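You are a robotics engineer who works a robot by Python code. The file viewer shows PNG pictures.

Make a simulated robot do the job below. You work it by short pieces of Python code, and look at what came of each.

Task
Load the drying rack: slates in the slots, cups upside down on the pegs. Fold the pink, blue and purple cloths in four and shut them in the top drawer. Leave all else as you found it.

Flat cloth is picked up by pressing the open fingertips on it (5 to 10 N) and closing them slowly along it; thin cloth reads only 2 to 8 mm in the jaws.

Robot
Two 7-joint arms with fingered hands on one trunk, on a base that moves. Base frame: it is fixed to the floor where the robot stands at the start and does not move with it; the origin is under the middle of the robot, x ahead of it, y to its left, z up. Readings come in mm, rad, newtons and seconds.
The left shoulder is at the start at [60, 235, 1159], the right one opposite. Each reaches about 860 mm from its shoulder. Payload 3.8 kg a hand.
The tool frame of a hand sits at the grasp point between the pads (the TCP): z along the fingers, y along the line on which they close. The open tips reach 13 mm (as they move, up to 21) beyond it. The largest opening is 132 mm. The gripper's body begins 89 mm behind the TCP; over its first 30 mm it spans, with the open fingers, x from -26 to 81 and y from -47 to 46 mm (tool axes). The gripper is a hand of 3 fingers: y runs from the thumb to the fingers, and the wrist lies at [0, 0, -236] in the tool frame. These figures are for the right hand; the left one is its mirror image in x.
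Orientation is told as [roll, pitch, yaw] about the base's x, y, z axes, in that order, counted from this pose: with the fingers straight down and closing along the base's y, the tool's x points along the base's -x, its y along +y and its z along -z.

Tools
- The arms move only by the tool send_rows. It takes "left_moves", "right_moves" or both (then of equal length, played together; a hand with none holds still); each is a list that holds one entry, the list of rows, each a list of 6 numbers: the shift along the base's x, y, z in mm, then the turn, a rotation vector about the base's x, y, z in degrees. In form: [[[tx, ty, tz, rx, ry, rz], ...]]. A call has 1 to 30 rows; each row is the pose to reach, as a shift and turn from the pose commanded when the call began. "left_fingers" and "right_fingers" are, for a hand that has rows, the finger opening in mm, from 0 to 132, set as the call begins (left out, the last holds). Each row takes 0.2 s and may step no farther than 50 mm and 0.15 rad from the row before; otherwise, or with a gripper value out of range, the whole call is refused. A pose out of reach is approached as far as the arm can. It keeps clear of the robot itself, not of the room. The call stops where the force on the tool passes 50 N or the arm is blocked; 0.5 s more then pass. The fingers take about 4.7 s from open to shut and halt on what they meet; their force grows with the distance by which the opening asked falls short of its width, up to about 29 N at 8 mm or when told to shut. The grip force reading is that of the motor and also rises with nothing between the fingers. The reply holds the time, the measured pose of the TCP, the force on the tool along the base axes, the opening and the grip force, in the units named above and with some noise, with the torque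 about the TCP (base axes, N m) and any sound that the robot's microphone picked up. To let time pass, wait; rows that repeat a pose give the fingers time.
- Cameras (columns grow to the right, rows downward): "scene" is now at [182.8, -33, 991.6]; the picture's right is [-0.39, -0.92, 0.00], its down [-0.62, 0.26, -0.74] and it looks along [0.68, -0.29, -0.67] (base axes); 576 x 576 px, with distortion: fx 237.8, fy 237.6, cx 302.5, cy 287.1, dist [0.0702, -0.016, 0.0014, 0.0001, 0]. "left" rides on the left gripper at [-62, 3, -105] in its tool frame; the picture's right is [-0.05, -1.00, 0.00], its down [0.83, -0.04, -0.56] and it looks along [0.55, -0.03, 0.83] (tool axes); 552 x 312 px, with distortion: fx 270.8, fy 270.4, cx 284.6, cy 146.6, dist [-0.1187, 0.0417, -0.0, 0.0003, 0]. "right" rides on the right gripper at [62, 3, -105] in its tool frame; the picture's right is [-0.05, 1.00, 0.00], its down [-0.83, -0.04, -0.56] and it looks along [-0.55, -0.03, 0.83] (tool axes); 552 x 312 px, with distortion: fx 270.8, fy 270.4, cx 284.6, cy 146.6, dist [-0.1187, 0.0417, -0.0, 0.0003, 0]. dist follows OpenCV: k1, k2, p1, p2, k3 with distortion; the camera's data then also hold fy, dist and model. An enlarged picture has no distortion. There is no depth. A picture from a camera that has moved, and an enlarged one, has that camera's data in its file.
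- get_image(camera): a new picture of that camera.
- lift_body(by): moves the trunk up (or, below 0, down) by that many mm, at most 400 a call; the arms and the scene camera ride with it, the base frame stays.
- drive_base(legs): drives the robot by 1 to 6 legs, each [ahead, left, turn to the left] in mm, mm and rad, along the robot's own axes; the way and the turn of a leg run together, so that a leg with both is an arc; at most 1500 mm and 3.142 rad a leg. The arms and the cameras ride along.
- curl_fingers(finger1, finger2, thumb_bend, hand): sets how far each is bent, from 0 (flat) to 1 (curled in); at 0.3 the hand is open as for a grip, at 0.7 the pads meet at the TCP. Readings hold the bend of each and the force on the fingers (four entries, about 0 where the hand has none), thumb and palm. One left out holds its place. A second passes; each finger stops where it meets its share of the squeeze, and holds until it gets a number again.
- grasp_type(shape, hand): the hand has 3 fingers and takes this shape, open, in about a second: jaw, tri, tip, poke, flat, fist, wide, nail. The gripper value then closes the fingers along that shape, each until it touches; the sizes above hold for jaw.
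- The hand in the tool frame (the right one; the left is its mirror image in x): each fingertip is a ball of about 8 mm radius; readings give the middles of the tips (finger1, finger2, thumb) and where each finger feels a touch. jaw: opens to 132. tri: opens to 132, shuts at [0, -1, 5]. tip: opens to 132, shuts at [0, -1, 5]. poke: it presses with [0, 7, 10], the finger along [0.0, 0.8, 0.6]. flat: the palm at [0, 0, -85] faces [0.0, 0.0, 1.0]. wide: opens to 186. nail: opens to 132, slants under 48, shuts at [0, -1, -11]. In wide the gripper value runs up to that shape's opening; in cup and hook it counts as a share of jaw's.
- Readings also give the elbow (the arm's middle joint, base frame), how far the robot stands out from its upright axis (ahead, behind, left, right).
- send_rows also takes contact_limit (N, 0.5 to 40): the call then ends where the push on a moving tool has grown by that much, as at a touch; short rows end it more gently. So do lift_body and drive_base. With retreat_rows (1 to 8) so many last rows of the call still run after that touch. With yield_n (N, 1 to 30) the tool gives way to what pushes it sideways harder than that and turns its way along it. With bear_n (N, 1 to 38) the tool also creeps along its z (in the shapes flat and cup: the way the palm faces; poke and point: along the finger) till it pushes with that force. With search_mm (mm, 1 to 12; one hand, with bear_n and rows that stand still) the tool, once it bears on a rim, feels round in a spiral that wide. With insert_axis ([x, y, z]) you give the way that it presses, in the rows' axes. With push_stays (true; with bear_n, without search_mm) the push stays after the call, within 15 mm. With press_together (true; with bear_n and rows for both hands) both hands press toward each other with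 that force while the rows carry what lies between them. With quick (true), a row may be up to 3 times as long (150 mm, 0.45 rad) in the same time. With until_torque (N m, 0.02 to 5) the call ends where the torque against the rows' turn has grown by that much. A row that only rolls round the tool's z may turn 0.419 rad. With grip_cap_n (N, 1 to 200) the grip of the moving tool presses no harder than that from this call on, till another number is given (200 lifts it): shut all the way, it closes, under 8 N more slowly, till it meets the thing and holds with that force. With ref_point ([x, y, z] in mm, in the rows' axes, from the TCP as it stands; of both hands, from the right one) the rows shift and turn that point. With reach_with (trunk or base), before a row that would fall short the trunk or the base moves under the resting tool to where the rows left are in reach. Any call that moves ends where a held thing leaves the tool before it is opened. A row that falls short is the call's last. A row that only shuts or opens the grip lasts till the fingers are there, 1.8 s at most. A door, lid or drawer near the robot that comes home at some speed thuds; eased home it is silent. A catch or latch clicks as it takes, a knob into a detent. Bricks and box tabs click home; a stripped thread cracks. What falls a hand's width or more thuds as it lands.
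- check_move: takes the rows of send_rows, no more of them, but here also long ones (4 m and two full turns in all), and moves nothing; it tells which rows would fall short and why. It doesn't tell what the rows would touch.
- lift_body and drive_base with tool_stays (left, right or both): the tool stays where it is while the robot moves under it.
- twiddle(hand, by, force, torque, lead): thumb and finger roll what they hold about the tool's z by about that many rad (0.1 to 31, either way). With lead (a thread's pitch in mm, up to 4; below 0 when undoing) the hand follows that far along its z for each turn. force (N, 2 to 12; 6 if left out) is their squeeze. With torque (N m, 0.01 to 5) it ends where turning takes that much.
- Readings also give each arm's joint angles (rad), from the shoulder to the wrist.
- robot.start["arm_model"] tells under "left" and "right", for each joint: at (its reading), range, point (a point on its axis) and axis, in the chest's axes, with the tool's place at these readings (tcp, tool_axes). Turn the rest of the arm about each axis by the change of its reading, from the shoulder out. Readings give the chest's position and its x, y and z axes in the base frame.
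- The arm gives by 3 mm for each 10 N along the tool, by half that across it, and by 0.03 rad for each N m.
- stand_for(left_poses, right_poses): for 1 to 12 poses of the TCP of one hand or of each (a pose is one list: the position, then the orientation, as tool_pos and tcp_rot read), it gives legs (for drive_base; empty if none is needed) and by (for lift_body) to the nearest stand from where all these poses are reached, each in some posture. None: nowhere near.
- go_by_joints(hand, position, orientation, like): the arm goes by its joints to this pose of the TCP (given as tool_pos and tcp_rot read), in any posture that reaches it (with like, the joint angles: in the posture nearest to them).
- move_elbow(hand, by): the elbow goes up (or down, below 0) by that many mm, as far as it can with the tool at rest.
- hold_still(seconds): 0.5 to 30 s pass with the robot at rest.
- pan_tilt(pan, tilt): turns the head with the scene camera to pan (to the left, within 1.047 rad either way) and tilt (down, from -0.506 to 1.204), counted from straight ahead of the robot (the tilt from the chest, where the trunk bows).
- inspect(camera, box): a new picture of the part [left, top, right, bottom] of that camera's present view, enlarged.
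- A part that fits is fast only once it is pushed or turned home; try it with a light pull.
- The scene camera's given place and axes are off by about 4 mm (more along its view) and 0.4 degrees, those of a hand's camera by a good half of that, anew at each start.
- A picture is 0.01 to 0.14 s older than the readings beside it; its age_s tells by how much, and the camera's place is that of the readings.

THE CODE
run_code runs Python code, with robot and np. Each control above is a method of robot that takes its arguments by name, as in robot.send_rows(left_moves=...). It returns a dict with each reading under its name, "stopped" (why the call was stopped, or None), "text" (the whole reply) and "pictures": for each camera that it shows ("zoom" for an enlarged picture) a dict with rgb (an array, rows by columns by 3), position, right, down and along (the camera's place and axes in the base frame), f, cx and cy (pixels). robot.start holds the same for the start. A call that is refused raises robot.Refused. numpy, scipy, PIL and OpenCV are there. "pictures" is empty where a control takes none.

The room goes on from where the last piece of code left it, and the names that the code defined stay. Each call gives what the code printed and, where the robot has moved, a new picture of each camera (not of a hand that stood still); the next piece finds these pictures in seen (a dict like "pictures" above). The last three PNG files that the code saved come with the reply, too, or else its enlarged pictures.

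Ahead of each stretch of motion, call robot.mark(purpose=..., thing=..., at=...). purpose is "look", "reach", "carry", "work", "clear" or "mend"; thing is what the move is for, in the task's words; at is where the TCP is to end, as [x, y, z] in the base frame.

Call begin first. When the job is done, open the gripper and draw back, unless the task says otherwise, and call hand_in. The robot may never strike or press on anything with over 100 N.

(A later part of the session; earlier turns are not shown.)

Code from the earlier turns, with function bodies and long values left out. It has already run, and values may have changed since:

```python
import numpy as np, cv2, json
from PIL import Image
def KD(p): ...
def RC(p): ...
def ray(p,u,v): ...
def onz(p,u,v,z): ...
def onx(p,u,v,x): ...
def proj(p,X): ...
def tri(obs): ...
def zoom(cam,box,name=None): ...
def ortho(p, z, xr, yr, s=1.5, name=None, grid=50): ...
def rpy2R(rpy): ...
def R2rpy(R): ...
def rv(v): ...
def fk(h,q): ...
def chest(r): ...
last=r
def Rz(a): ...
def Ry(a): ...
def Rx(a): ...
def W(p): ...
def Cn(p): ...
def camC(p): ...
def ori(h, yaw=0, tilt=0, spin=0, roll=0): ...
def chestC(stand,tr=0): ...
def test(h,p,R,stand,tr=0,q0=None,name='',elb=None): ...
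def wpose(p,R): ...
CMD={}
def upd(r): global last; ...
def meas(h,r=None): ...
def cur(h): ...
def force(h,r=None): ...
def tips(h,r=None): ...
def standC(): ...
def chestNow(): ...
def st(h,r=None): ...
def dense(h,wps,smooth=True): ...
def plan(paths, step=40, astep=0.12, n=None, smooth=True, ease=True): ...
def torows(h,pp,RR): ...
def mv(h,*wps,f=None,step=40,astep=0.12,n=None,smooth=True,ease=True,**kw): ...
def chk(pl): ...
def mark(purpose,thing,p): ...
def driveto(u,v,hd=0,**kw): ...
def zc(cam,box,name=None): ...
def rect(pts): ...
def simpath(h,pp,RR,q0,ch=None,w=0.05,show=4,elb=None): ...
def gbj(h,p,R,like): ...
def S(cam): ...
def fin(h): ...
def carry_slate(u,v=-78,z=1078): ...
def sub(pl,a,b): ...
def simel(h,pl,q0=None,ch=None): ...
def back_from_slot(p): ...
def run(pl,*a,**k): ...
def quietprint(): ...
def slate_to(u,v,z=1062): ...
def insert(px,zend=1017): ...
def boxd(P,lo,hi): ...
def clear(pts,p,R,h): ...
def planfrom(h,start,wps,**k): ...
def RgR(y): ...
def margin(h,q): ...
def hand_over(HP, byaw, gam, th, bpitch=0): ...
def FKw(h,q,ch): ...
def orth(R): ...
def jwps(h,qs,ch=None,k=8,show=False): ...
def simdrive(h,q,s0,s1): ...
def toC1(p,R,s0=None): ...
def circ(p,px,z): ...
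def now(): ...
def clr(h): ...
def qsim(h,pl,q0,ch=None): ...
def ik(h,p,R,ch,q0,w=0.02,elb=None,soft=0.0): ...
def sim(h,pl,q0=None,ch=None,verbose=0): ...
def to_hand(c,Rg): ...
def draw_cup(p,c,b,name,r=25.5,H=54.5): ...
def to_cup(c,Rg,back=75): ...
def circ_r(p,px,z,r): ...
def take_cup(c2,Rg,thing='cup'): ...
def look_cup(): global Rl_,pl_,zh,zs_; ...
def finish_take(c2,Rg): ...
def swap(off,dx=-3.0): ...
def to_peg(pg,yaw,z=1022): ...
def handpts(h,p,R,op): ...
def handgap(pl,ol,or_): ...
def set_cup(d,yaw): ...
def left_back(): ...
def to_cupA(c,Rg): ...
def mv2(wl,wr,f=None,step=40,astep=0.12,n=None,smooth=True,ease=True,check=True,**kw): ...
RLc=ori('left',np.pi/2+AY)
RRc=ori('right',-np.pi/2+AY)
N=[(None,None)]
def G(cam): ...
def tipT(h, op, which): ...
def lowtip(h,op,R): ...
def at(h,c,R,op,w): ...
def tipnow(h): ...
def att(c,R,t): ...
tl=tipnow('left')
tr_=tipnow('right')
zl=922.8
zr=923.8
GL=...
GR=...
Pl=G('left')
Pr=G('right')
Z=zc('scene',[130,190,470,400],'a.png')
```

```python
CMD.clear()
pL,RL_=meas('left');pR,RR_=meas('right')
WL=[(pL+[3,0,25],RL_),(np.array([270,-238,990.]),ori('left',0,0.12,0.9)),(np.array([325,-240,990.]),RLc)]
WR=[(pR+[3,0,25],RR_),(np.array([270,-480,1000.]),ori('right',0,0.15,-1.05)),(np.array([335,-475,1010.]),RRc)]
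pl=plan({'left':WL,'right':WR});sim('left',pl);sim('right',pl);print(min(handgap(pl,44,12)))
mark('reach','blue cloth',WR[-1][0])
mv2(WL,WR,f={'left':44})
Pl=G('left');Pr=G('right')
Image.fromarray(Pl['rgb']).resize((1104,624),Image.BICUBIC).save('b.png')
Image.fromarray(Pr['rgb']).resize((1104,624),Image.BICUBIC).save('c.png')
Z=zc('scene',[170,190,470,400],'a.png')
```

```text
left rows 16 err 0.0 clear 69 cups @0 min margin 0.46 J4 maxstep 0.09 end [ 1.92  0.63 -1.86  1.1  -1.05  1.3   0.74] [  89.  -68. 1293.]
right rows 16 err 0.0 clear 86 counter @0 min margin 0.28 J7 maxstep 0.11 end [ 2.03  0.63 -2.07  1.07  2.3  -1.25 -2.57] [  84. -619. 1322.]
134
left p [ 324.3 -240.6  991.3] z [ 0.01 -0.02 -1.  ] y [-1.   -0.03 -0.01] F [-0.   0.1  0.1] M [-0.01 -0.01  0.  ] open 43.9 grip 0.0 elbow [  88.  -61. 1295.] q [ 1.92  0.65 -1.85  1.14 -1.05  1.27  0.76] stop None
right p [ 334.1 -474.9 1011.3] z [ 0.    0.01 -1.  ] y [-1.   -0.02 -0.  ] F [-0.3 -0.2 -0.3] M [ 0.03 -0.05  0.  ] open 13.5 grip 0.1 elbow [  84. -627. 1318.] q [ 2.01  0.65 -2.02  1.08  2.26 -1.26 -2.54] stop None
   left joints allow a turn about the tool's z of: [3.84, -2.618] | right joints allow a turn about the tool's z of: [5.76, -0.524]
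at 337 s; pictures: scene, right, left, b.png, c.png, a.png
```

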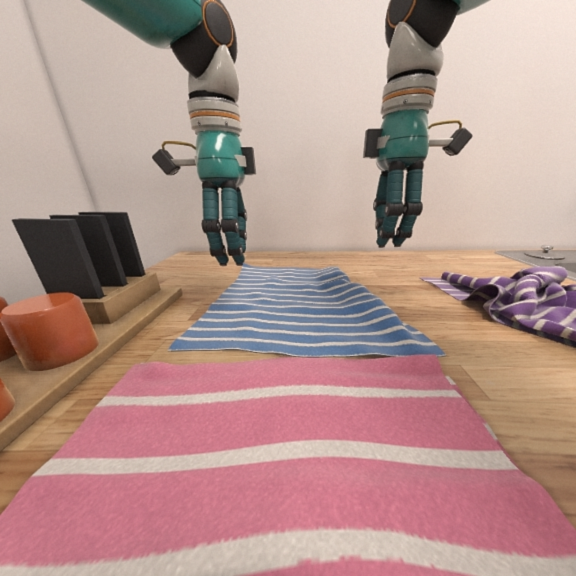

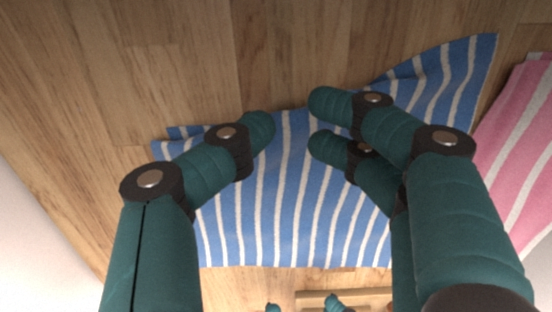

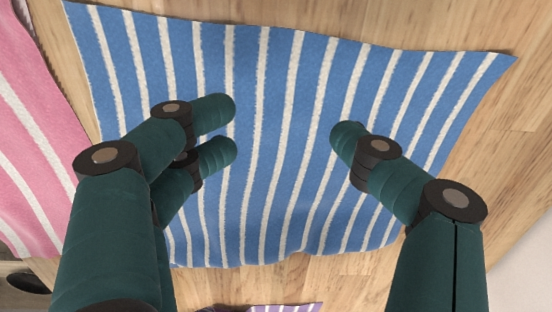

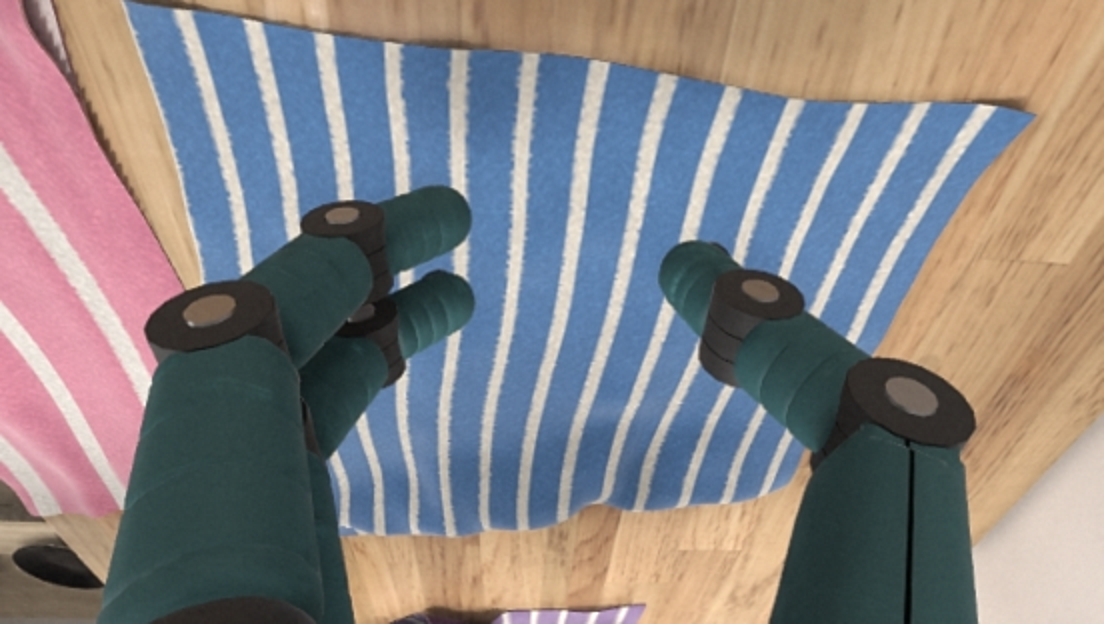

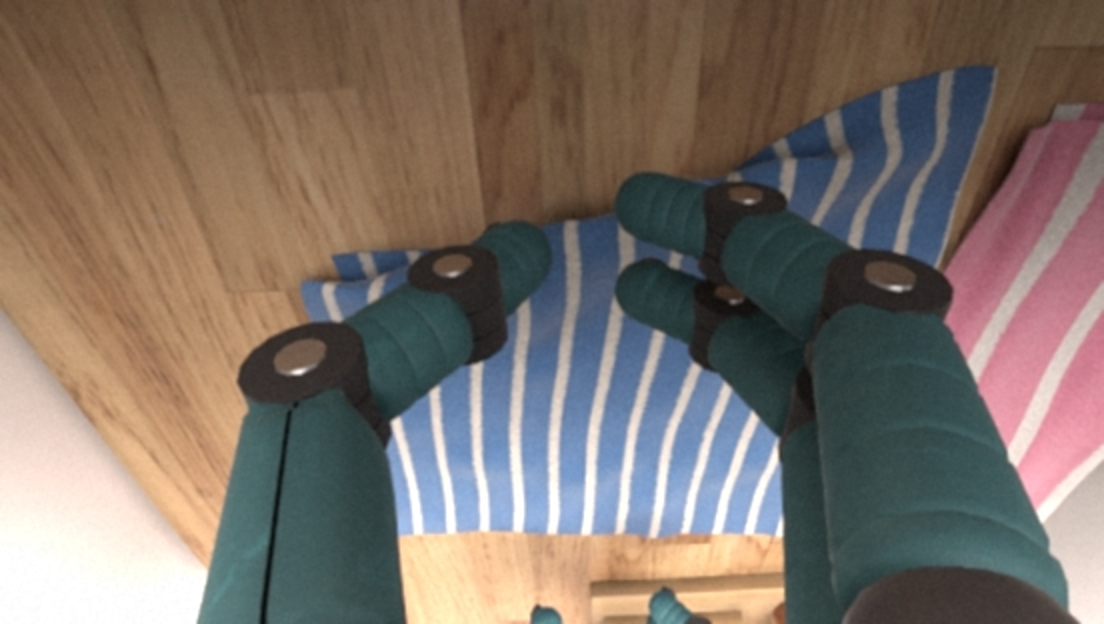

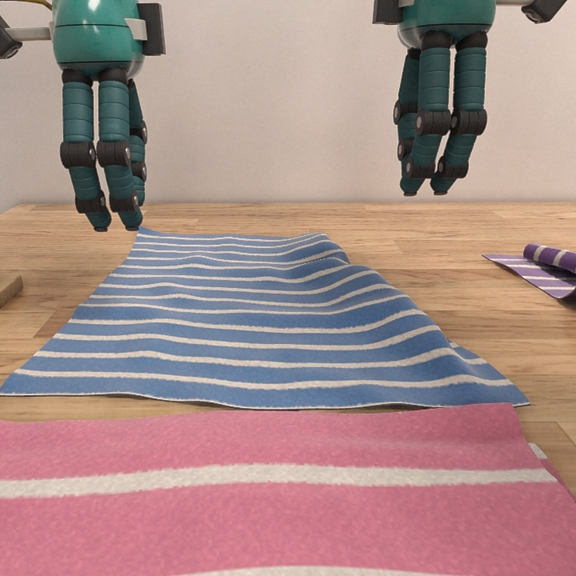

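```python
Zr=zc('right',[130,100,230,170],'a.png')
ortho(Pr,917,(150,520),(-560,-330),3,'b.png',grid=20)
ortho(Pl,917,(150,520),(-480,-170),2.5,'c.png',grid=20)
print(onz(Pr,333/2,256/2,917).round(1),onz(Pr,303/2,281/2,925).round(1))
```

```text
[ 437.9 -425.4  917. ] [ 450.7 -418.   925. ]
at 337 s; pictures: a.png, b.png, c.png
```

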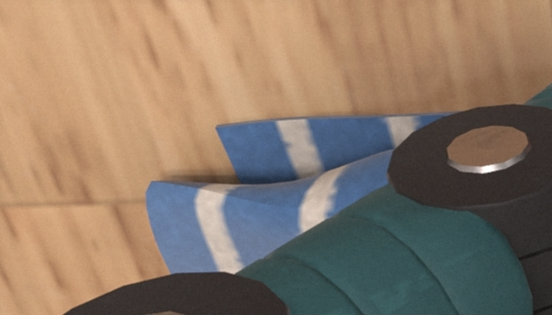

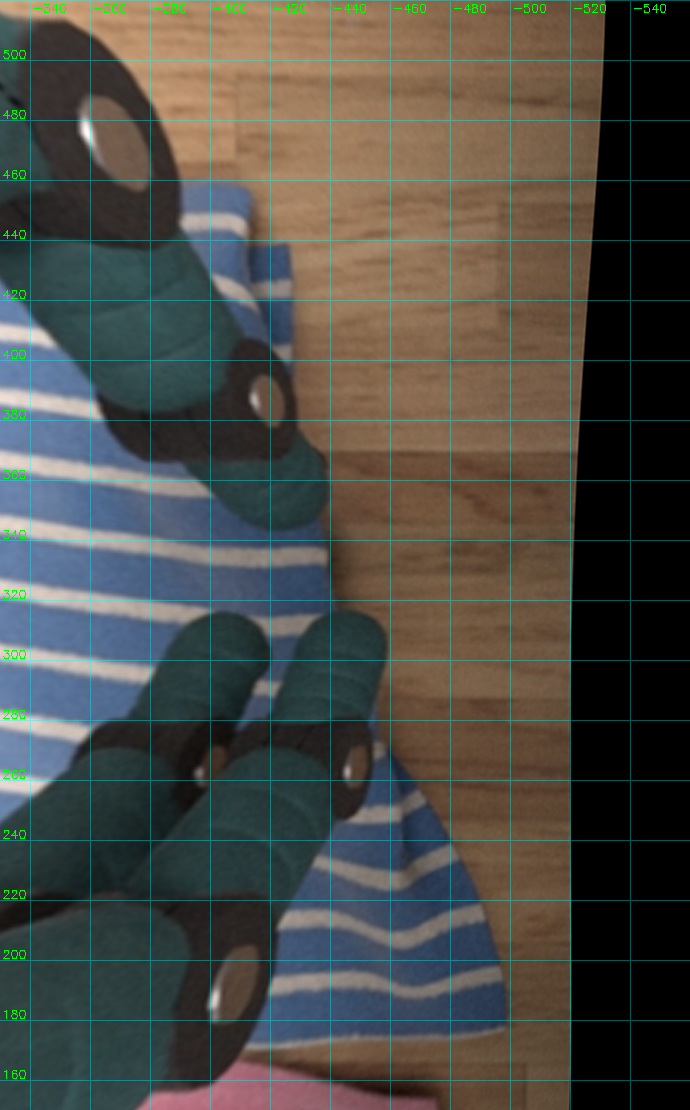

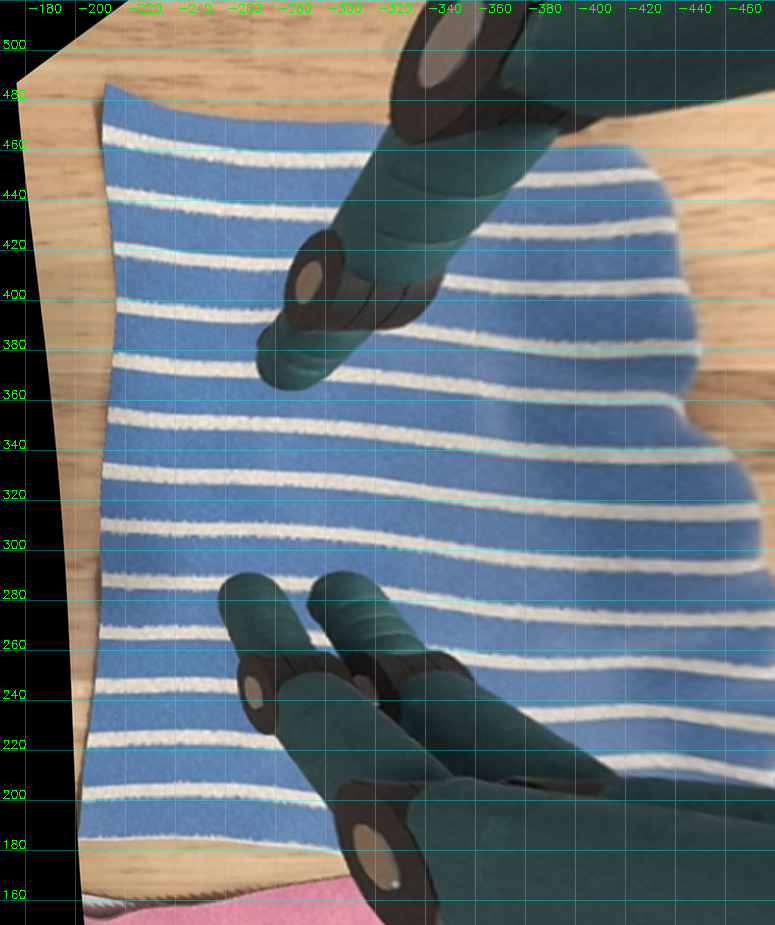

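```python
print(tri([(Zr,148,185),(Z,326,234)]),onz(Zr,217,125,916.5).round(1))
RR2=ori('right',0.15,0.6,-0.5)
print([(RR2@tipT('right',12,w)).round(1) for w in 'abt'])
WL=[(np.array([331,-235,960.]),RLc),(np.array([331,-234,936.]),RLc)]
WR=[att((400,-455,985),ori('right',0.08,0.35,-0.95),tr_),att((431,-432,940),RR2,tr_)]
pl=plan({'left':WL,'right':WR});sim('left',pl);sim('right',pl);print(min(handgap(pl,44,12)))
mark('reach','blue cloth',WR[-1][0])
mv2(WL,WR)
print(tips('right').round(1))
Pl=G('left');Pr=G('right')
Image.fromarray(Pl['rgb']).resize((1104,624),Image.BICUBIC).save('b.png')
Image.fromarray(Pr['rgb']).resize((1104,624),Image.BICUBIC).save('c.png')
ortho(Pr,917,(380,490),(-480,-370),6,'a.png',grid=10);
```

```text
(array([ 449.35, -420.21,  926.28]), [1.8, 1.8]) [ 438.7 -425.6  916.5]
[array([  8.4, -17. ,  -1.6]), array([-10.5,  -8.2, -13.5]), array([ 6.1, 14.2,  0.8])]
left rows 13 err 0.0 clear 50 slates @12 min margin 0.69 J3 maxstep 0.01 end [ 1.83  0.59 -1.87  1.07 -1.08  1.22  0.72] [  97.  -70. 1261.]
right rows 13 err 17.3 clear 11 bottletop @6 min margin 0.02 J7 maxstep 0.34 end [ 2.02  0.51 -2.27  1.28  1.57 -0.48 -2.98] [  92. -590. 1305.]
108
NOT RUN
left rows 13 err 0.0 clear 50 slates @12 min margin 0.69 J3 maxstep 0.01 end [ 1.83  0.59 -1.87  1.07 -1.08  1.22  0.72] [  97.  -70. 1261.]
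right rows 13 err 17.3 clear 11 bottletop @6 min margin 0.02 J7 maxstep 0.34 end [ 2.02  0.51 -2.27  1.28  1.57 -0.48 -2.98] [  92. -590. 1305.]
108
Traceback (most recent call last):
  File "code138", line 8, in <module>
    mv2(WL,WR)
    ~~~^^^^^^^
  File "code110", line 7, in mv2
    print('NOT RUN',a[3],b[3],g,sep='\n');raise RuntimeError('check failed')
                                          ^^^^^^^^^^^^^^^^^^^^^^^^^^^^^^^^^^
RuntimeError: check failed
at 337 s; pictures: none, as the robot has not moved
```

```python
for yaw,tilt,spin in [(0.15,0.6,-0.9),(0.2,0.6,-1.1),(0.15,0.55,-1.2),(0.25,0.65,-1.0)]:
    RR2=ori('right',yaw,tilt,spin)
    print(yaw,tilt,spin,[(RR2@tipT('right',12,w)).round(1) for w in 'abt'])
    WR=[att((380,-460,975),ori('right',yaw*.6,tilt*.6,(spin-1.57)/2),tr_),att((431,-432,940),RR2,tr_),att((431,-423,923),RR2,tr_),att((455,-492,923),RR2,tr_)]
    sim('right',plan({'right':WR}))
```

```text
0.15 0.6 -0.9 [array([  2.4, -17.9,  -5.8]), array([-12.6,  -1.2, -14.2]), array([10.4, 11. ,  3.3])]
right rows 12 err 3.7 clear 8 bottletop @11 min margin 0.02 J7 maxstep 0.11 end [ 1.77  0.67 -1.95  1.11  1.57 -0.63 -2.98] [  97. -653. 1247.]
0.2 0.6 -1.1 [array([  0.2, -17.3,  -7.8]), array([-12.8,   1.8, -13.9]), array([11.7,  9.3,  4.2])]
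right rows 11 err 0.0 clear 13 bottletop @10 min margin 0.06 J7 maxstep 0.12 end [ 1.8   0.66 -2.01  1.08  1.72 -0.58 -2.94] [  97. -650. 1252.]
0.15 0.55 -1.2 [array([ -2.5, -16.8,  -8.5]), array([-13.2,   4.2, -13. ]), array([13. ,  7.5,  3.9])]
right rows 10 err 0.0 clear 19 bottletop @9 min margin 0.13 J7 maxstep 0.11 end [ 1.8   0.62 -2.02  1.01  1.82 -0.64 -2.88] [ 100. -639. 1250.]
0.25 0.65 -1.0 [array([  3. , -17.5,  -6.9]), array([-12. ,  -0.5, -14.7]), array([10.1, 10.9,  4.5])]
right rows 13 err 1.2 clear 1 bottletop @12 min margin 0.02 J7 maxstep 0.14 end [ 1.76  0.71 -1.95  1.15  1.57 -0.54 -2.98] [  94. -667. 1247.]
at 337 s; pictures: none, as the robot has not moved
```

```python
p0,R0_=meas('right');q0=np.array(last['right_joint angles'])
for elb in (None,1345):
  q1=q0 if elb is None else ik('right',p0,R0_,chestNow(),q0,elb=elb)[0]
  print('elb',elb,q1,FKw('right',q1,chestNow())[2][3].round(0))
  for yaw,tilt,spin in [(0.0,0.5,-1.1),(0.15,0.5,-1.25),(0.0,0.45,-1.2),(0.3,0.55,-1.3)]:
    RR2=ori('right',yaw,tilt,spin)
    print(yaw,tilt,spin,[(RR2@tipT('right',12,w)).round(1)[2] for w in 'abt'])
    WR=[att((380,-460,975),ori('right',yaw*.6,tilt*.6,(spin-1.57)/2),tr_),att((431,-432,940),RR2,tr_),att((431,-423,923),RR2,tr_),att((455,-492,923),RR2,tr_)]
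    sim('right',plan({'right':WR}),q1)
```

```text
elb None [ 2.01  0.65 -2.02  1.08  2.26 -1.26 -2.54] [  84. -627. 1318.]
0.0 0.5 -1.1 [np.float64(-7.4), np.float64(-12.6), np.float64(2.9)]
right rows 9 err 0.0 clear 32 bottletop @8 min margin 0.14 J7 maxstep 0.11 end [ 1.81  0.55 -2.04  0.92  1.85 -0.75 -2.86] [ 103. -617. 1247.]
0.15 0.5 -1.25 [np.float64(-8.6), np.float64(-12.2), np.float64(3.3)]
right rows 9 err 0.0 clear 14 bottletop @8 min margin 0.08 J7 maxstep 0.11 end [ 1.77  0.6  -1.95  0.93  1.86 -0.73 -2.92] [ 102. -634. 1240.]
0.0 0.45 -1.2 [np.float64(-7.9), np.float64(-11.7), np.float64(2.5)]
right rows 8 err 0.0 clear 32 bottletop @7 min margin 0.13 J7 maxstep 0.12 end [ 1.79  0.53 -2.01  0.82  1.92 -0.82 -2.87] [ 105. -610. 1238.]
0.3 0.55 -1.3 [np.float64(-9.3), np.float64(-12.7), np.float64(4.1)]
right rows 10 err 1.7 clear -36 bottletop @9 min margin 0.02 J7 maxstep 0.32 end [ 1.61  0.7  -1.61  1.01  1.57 -0.79 -2.98] [  96. -673. 1207.]
elb 1345 [ 2.14  0.56 -2.32  1.08  2.56 -1.15 -2.67] [  76. -596. 1345.]
0.0 0.5 -1.1 [np.float64(-7.4), np.float64(-12.6), np.float64(2.9)]
right rows 9 err 0.0 clear 45 bottletop @8 min margin 0.11 J7 maxstep 0.11 end [ 1.85  0.53 -2.16  0.92  1.98 -0.69 -2.89] [ 103. -607. 1256.]
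0.15 0.5 -1.25 [np.float64(-8.6), np.float64(-12.2), np.float64(3.3)]
right rows 9 err 0.0 clear 26 bottletop @8 min margin 0.05 J7 maxstep 0.11 end [ 1.81  0.58 -2.06  0.93  1.97 -0.69 -2.95] [ 102. -627. 1249.]
0.0 0.45 -1.2 [np.float64(-7.9), np.float64(-11.7), np.float64(2.5)]
right rows 8 err 0.0 clear 45 bottletop @7 min margin 0.10 J7 maxstep 0.12 end [ 1.83  0.5  -2.14  0.82  2.07 -0.77 -2.9 ] [ 104. -601. 1247.]
0.3 0.55 -1.3 [np.float64(-9.3), np.float64(-12.7), np.float64(4.1)]
right rows 10 err 1.7 clear -36 bottletop @9 min margin 0.02 J7 maxstep 0.41 end [ 1.61  0.7  -1.61  1.01  1.57 -0.79 -2.98] [  96. -673. 1207.]
at 337 s; pictures: none, as the robot has not moved
```

```python
RR2=ori('right',-0.1,0.5,-1.05);RR3=ori('right',-0.3,0.52,-1.0)
WR=[att((380,-460,975),ori('right',-0.05,.3,-1.3),tr_),att((431,-430,940),RR2,tr_),att((431,-423,923),RR2,tr_),att((455,-492,923),RR3,tr_)]
q,e,c=sim('right',plan({'right':WR}));assert e<1 and c>25
mv2(WL,WR[:2])
print(tips('right').round(1))
Pl=G('left');Pr=G('right')
Image.fromarray(Pl['rgb']).resize((1104,624),Image.BICUBIC).save('b.png')
Image.fromarray(Pr['rgb']).resize((1104,624),Image.BICUBIC).save('c.png')
ortho(Pr,917,(380,490),(-480,-370),6,'a.png',grid=10);
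```

```text
right rows 9 err 0.0 clear 59 counter @8 min margin 0.35 J7 maxstep 0.11 end [ 1.86  0.45 -2.18  0.86  1.87 -0.81 -2.6 ] [ 104. -581. 1251.]
left p [ 332.  -234.2  936.2] z [ 0.01 -0.02 -1.  ] y [-1.   -0.03 -0.01] F [-0.3 -0.2  0.4] M [ 0.04 -0.06  0.01] open 43.9 grip 0.0 elbow [  96.  -65. 1262.] q [ 1.83  0.61 -1.87  1.09 -1.09  1.2   0.74] stop None
right p [ 445.9 -434.9  953.4] z [ 0.47 -0.03 -0.88] y [-0.81 -0.42 -0.42] F [-0.1 -0.6 -0.8] M [ 0.04 -0.    0.06] open 13.5 grip 0.0 elbow [ 100. -578. 1272.] q [ 1.92  0.46 -2.1   0.99  1.84 -0.8  -2.64] stop None
   left joints allow a turn about the tool's z of: [3.665, -2.618] | right joints allow a turn about the tool's z of: [5.76, -0.349]
[[ 440.1 -451.7  945.6]
 [ 432.  -430.8  939.6]
 [ 460.5 -428.6  956.6]]
at 339 s; pictures: scene, right, left, b.png, c.png, a.png
```

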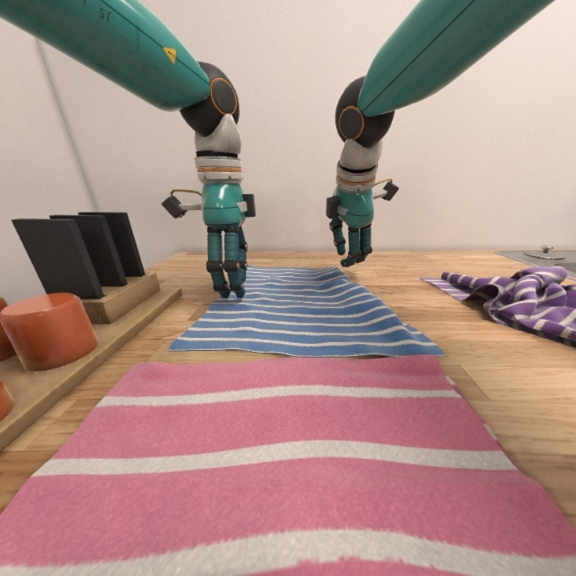

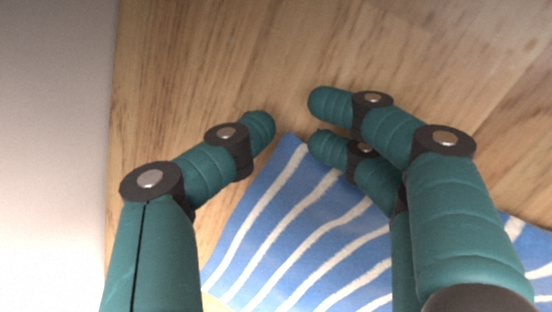

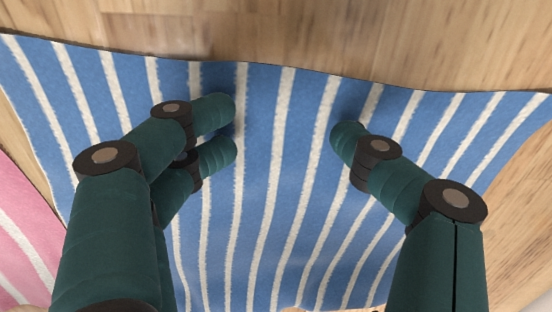

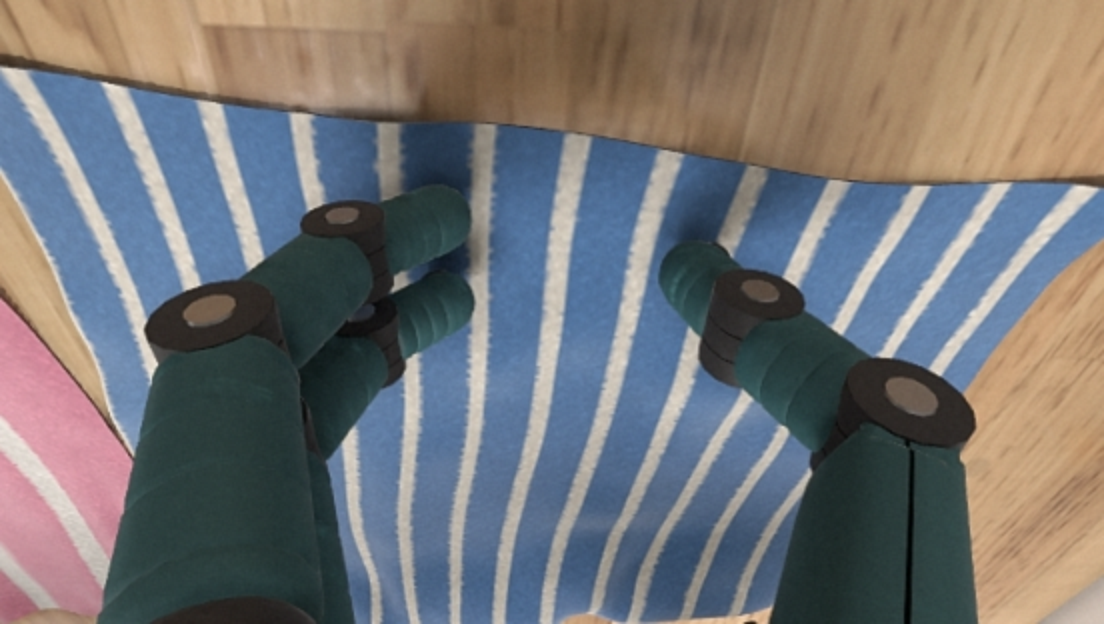

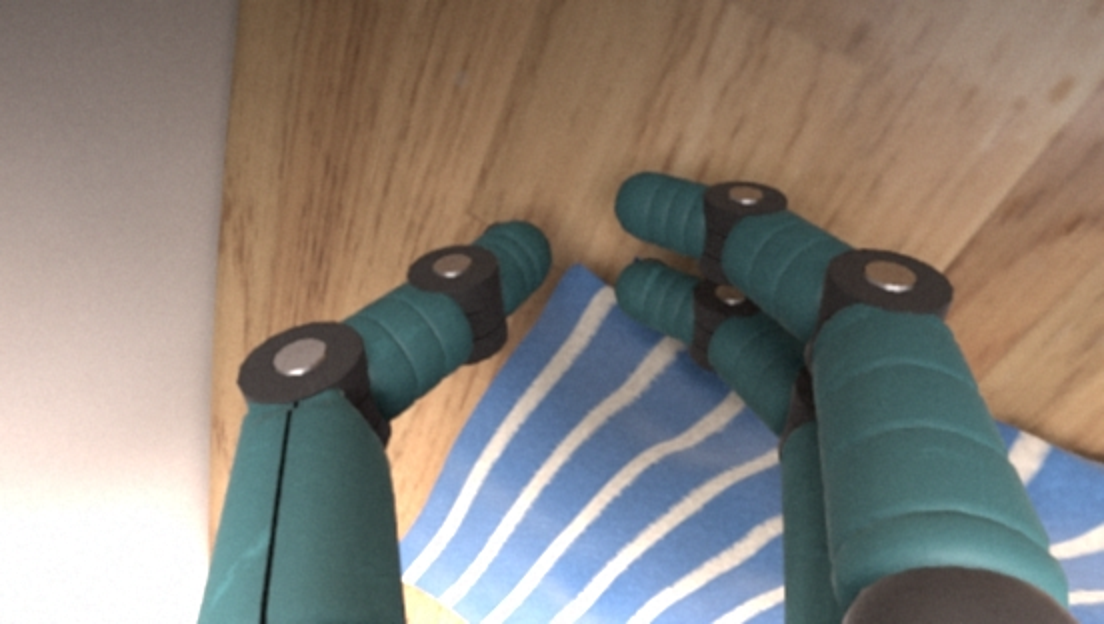

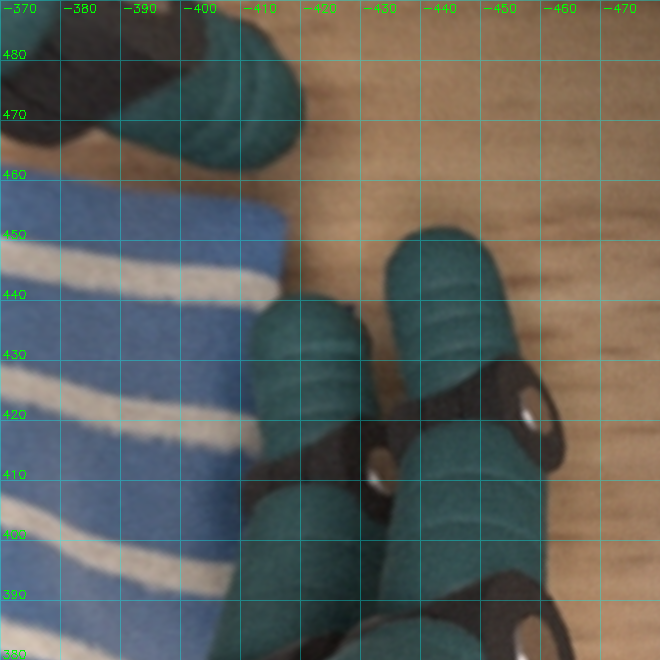

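```python
tr_=tipnow('right')
mv2([(np.array([331.5,-234,932.]),RLc)],[att((431,-424.5,927),RR2,tr_)],n=2,check=False,quiet=True)
mv2(N,N,n=1,hold=5,check=False,bear_n=4,insert_axis=[0,0,-1])
print(tips('right').round(1));fin('left');fin('right')
zr=tips('right')[1,2];tr_=tipnow('right')
mark('work','blue cloth',(455,-495,zr))
mv2([(None,None)]*2,[att((438,-460,zr),ori('right',-0.2,0.5,-1.03),tr_),att((452,-495,zr),RR3,tr_)],step=12,check=False,bear_n=4,insert_axis=[0,0,-1])
print(tips('right').round(1));fin('left');fin('right')
Pl=G('left');Pr=G('right')
Image.fromarray(Pr['rgb']).resize((1104,624),Image.BICUBIC).save('c.png')
Z=zc('scene',[170,190,470,400],'b.png')
ortho(Z,917,(150,540),(-560,-160),2.2,'a.png',grid=50);
```

```text
left joints allow a turn about the tool's z of: [3.665, -2.618] | right joints allow a turn about the tool's z of: [5.76, -0.349]
left p [ 331.  -233.8  928.1] z [ 0.01 -0.02 -1.  ] y [-1.   -0.03 -0.01] F [-0.4  0.2  5.4] M [0.05 0.08 0.01] open 43.9 grip 0.1 elbow [  97.  -66. 1257.] q [ 1.81  0.6  -1.87  1.08 -1.1   1.19  0.73] stop None
right p [ 445.  -428.6  934.5] z [ 0.47 -0.03 -0.88] y [-0.81 -0.42 -0.42] F [-0.2 -1.6  4.2] M [0.12 0.07 0.1 ] open 13.5 grip 0.0 elbow [ 102. -567. 1261.] q [ 1.9   0.42 -2.14  0.96  1.87 -0.76 -2.63] stop None
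   left joints allow a turn about the tool's z of: [3.665, -2.618] | right joints allow a turn about the tool's z of: [5.76, -0.349]
[[ 439.2 -445.5  926.7]
 [ 433.  -421.9  923. ]
 [ 459.5 -422.3  937.7]]
[0.0, 0.1, 0.0, 0.0, 0.1, 0.0] [[-12.3, 30.1, 4.6], [12.3, 29.3, 4.8], [-0.1, -30.6, 3.5]] None
[0.0, 0.0, 0.1, 0.0, 0.0, 0.0] [[11.5, 15.0, 4.7], [-12.9, 11.7, 4.2], [0.1, -15.7, 3.9]] None
left p [ 331.4 -233.8  928.6] z [ 0.01 -0.02 -1.  ] y [-1.   -0.03 -0.01] F [ 0.  -0.2  4.2] M [0.05 0.05 0.01] open 43.6 grip 0.0 elbow [  97.  -66. 1257.] q [ 1.82  0.6  -1.87  1.08 -1.1   1.19  0.73] stop None
right p [ 462.6 -502.   938.4] z [ 0.48 -0.14 -0.87] y [-0.86 -0.3  -0.42] F [-0.9  0.7  4.7] M [0.06 0.05 0.05] open 14.5 grip 0.0 elbow [ 103. -590. 1258.] q [ 1.87  0.48 -2.17  0.92  1.82 -0.81 -2.55] stop None
   left joints allow a turn about the tool's z of: [3.665, -2.618] | right joints allow a turn about the tool's z of: [5.585, -0.349]
[[ 454.3 -517.9  931. ]
 [ 447.5 -496.6  923.8]
 [ 477.9 -498.   941.7]]
[0.0, 0.0, 0.0, 0.0, 0.1, 0.1] [[-12.3, 30.1, 4.6], [12.3, 29.3, 4.8], [-0.1, -30.6, 3.5]] None
[0.1, 0.1, 0.1, 0.1, 0.1, 0.0] [[11.5, 15.0, 4.7], [-11.9, 17.5, 4.6], [0.1, -15.7, 3.9]] None
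at 343 s; pictures: scene, right, left, c.png, b.png, a.png
```

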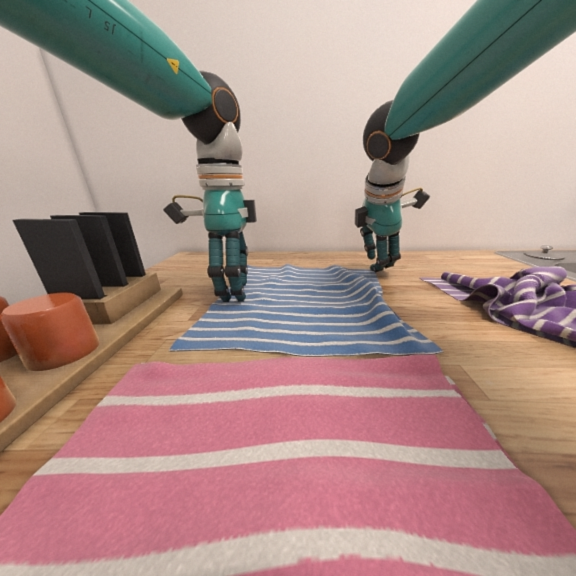

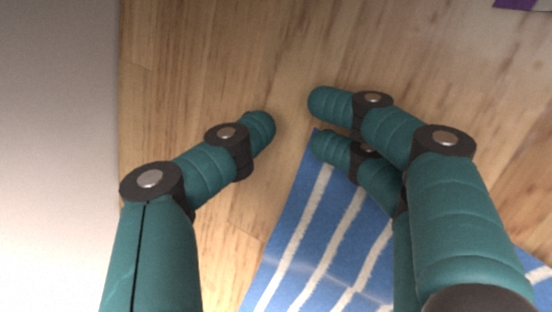

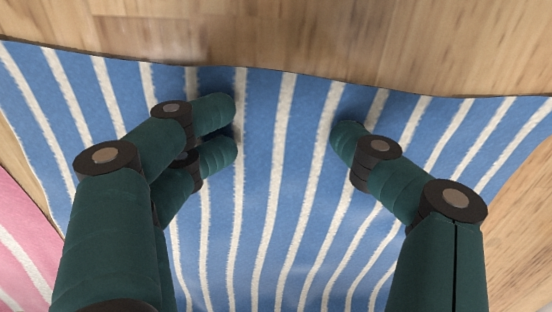

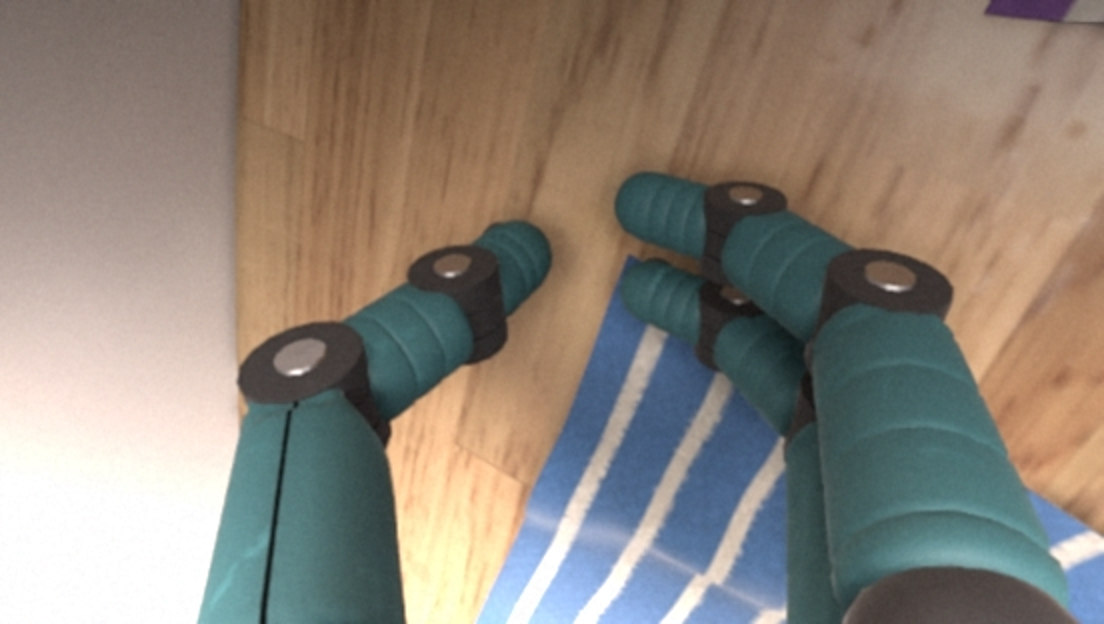

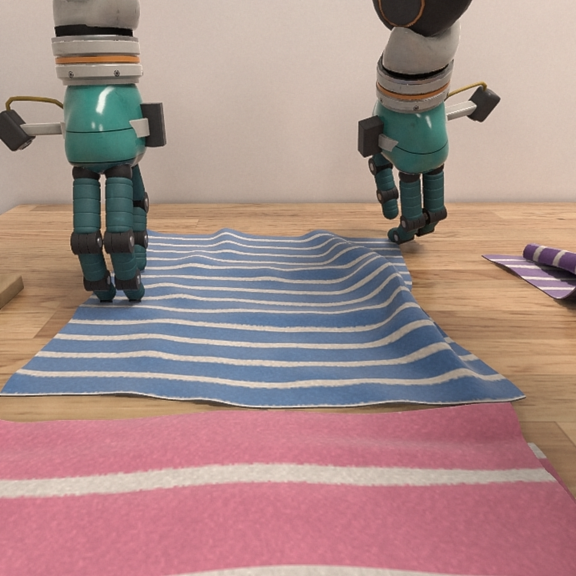

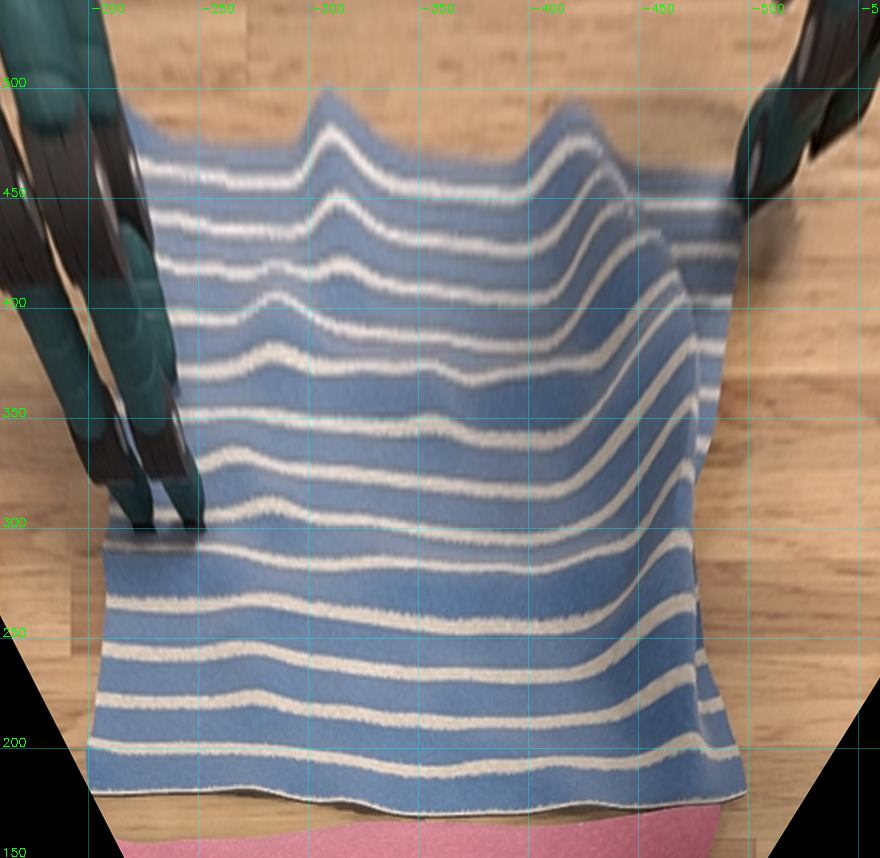

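```python
CMD.clear()
pR,RR_=meas('right')
WR=[(pR+[-3,0,18],RR_),(np.array([385,-490,975.]),ori('right',-0.1,0.2,-1.35)),(np.array([316,-474,965.]),RRc)]
q,e,c=sim('right',plan({'right':WR}));assert e<1 and c>20
mark('reach','blue cloth',WR[-1][0])
mv('right',*WR[:1],n=1,quiet=True) if False else None
mv('right',*WR,f=44)
Pr=G('right')
Image.fromarray(Pr['rgb']).resize((1104,624),Image.BICUBIC).save('c.png')
Z=zc('scene',[290,230,450,370],'b.png')
ortho(Pr,917,(150,520),(-530,-330),2.5,'a.png',grid=20);
```

```text
right rows 7 err 0.0 clear 61 bottletop @3 min margin 0.38 J7 maxstep 0.09 end [ 1.96  0.66 -2.02  1.2   2.18 -1.16 -2.46] [  87. -636. 1304.]
right p [ 315.3 -475.   959.6] z [-0. -0. -1.] y [-1.   -0.02  0.  ] F [ 0.2 -0.6 -0.2] M [0.09 0.02 0.  ] open 44.6 grip 0.0 elbow [  90. -643. 1294.] q [ 1.92  0.68 -1.96  1.2   2.12 -1.19 -2.44] stop None
   right joints allow a turn about the tool's z of: [5.76, -0.524]
at 345 s; pictures: scene, right, c.png, b.png, a.png
```

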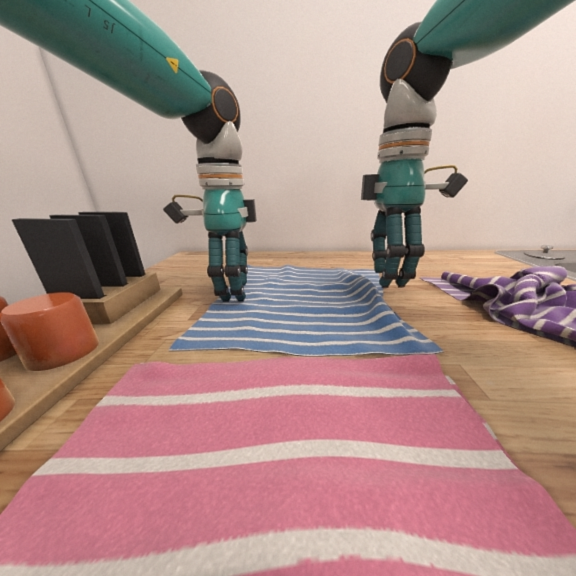

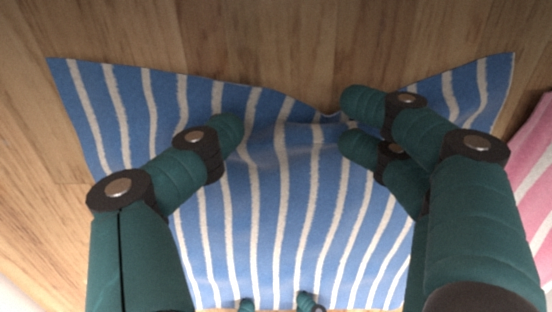

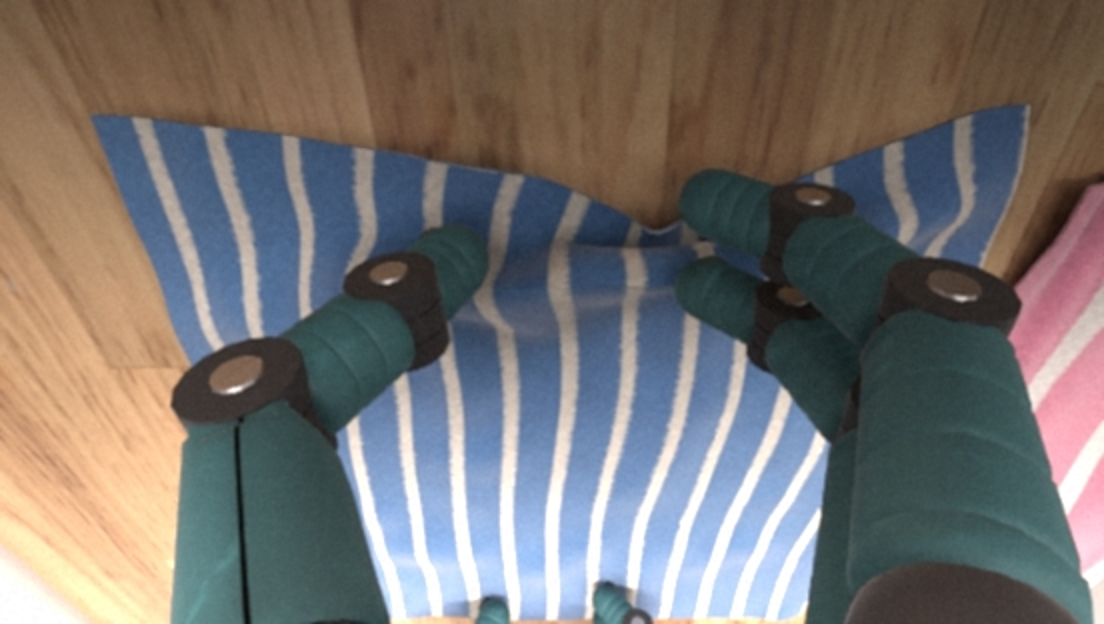

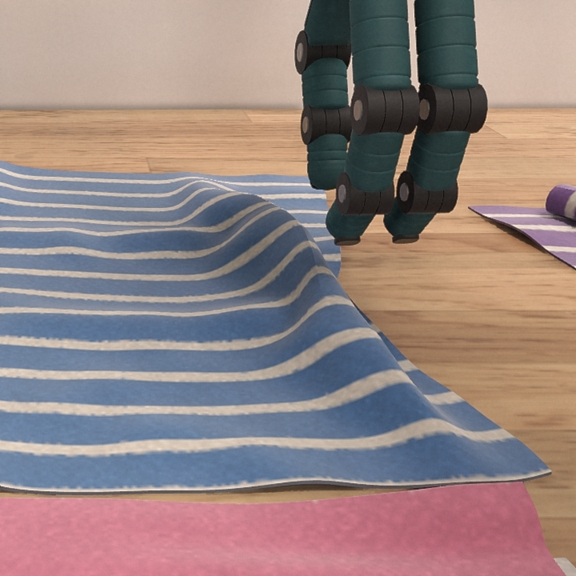

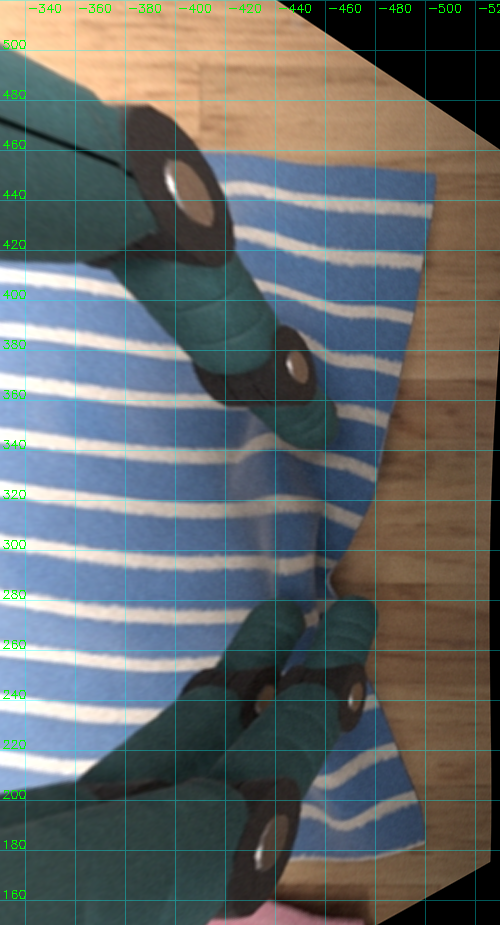

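```python
mark('work','blue cloth',(313,-498,928))
mv('right',(np.array([313,-475,940.]),RRc),(np.array([313,-471,931.]),RRc),n=3,quiet=True)
mv('right',(None,None),n=1,hold=4,bear_n=4)
z=meas('right')[0][2]
mv('right',(np.array([316,-498,z]),RRc),n=4,bear_n=4)
Pr=G('right')
Image.fromarray(Pr['rgb']).resize((1104,624),Image.BICUBIC).save('c.png')
Z=zc('scene',[170,190,470,400],'b.png')
ortho(Pr,917,(150,520),(-560,-360),2.5,'a.png',grid=20);st('left')
```

```text
right joints allow a turn about the tool's z of: [5.76, -0.524]
right p [ 313.8 -471.1  928.9] z [-0. -0. -1.] y [-1.   -0.03  0.  ] F [-0.8 -1.1  5.4] M [ 0.07 -0.03  0.01] open 43.2 grip 0.0 elbow [  95. -639. 1275.] q [ 1.87  0.65 -1.95  1.2   2.09 -1.15 -2.42] stop None
   right joints allow a turn about the tool's z of: [5.76, -0.524]
right p [ 315.7 -497.3  928.6] z [ 0.  0. -1.] y [-1.   -0.02 -0.  ] F [0.1 0.5 3. ] M [ 0.04 -0.13  0.03] open 44.6 grip 0.0 elbow [  91. -660. 1276.] q [ 1.86  0.72 -1.95  1.23  2.06 -1.14 -2.44] stop None
   right joints allow a turn about the tool's z of: [5.76, -0.524]
left p [ 331.6 -234.1  928.4] z [ 0.01 -0.02 -1.  ] y [-1.   -0.03 -0.01] F [-0.1 -0.2  4. ] M [0.06 0.07 0.02] open 43.9 grip 0.0 elbow [  97.  -65. 1257.] q [ 1.82  0.61 -1.87  1.09 -1.1   1.19  0.74] stop None
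at 349 s; pictures: scene, right, c.png, b.png, a.png
```

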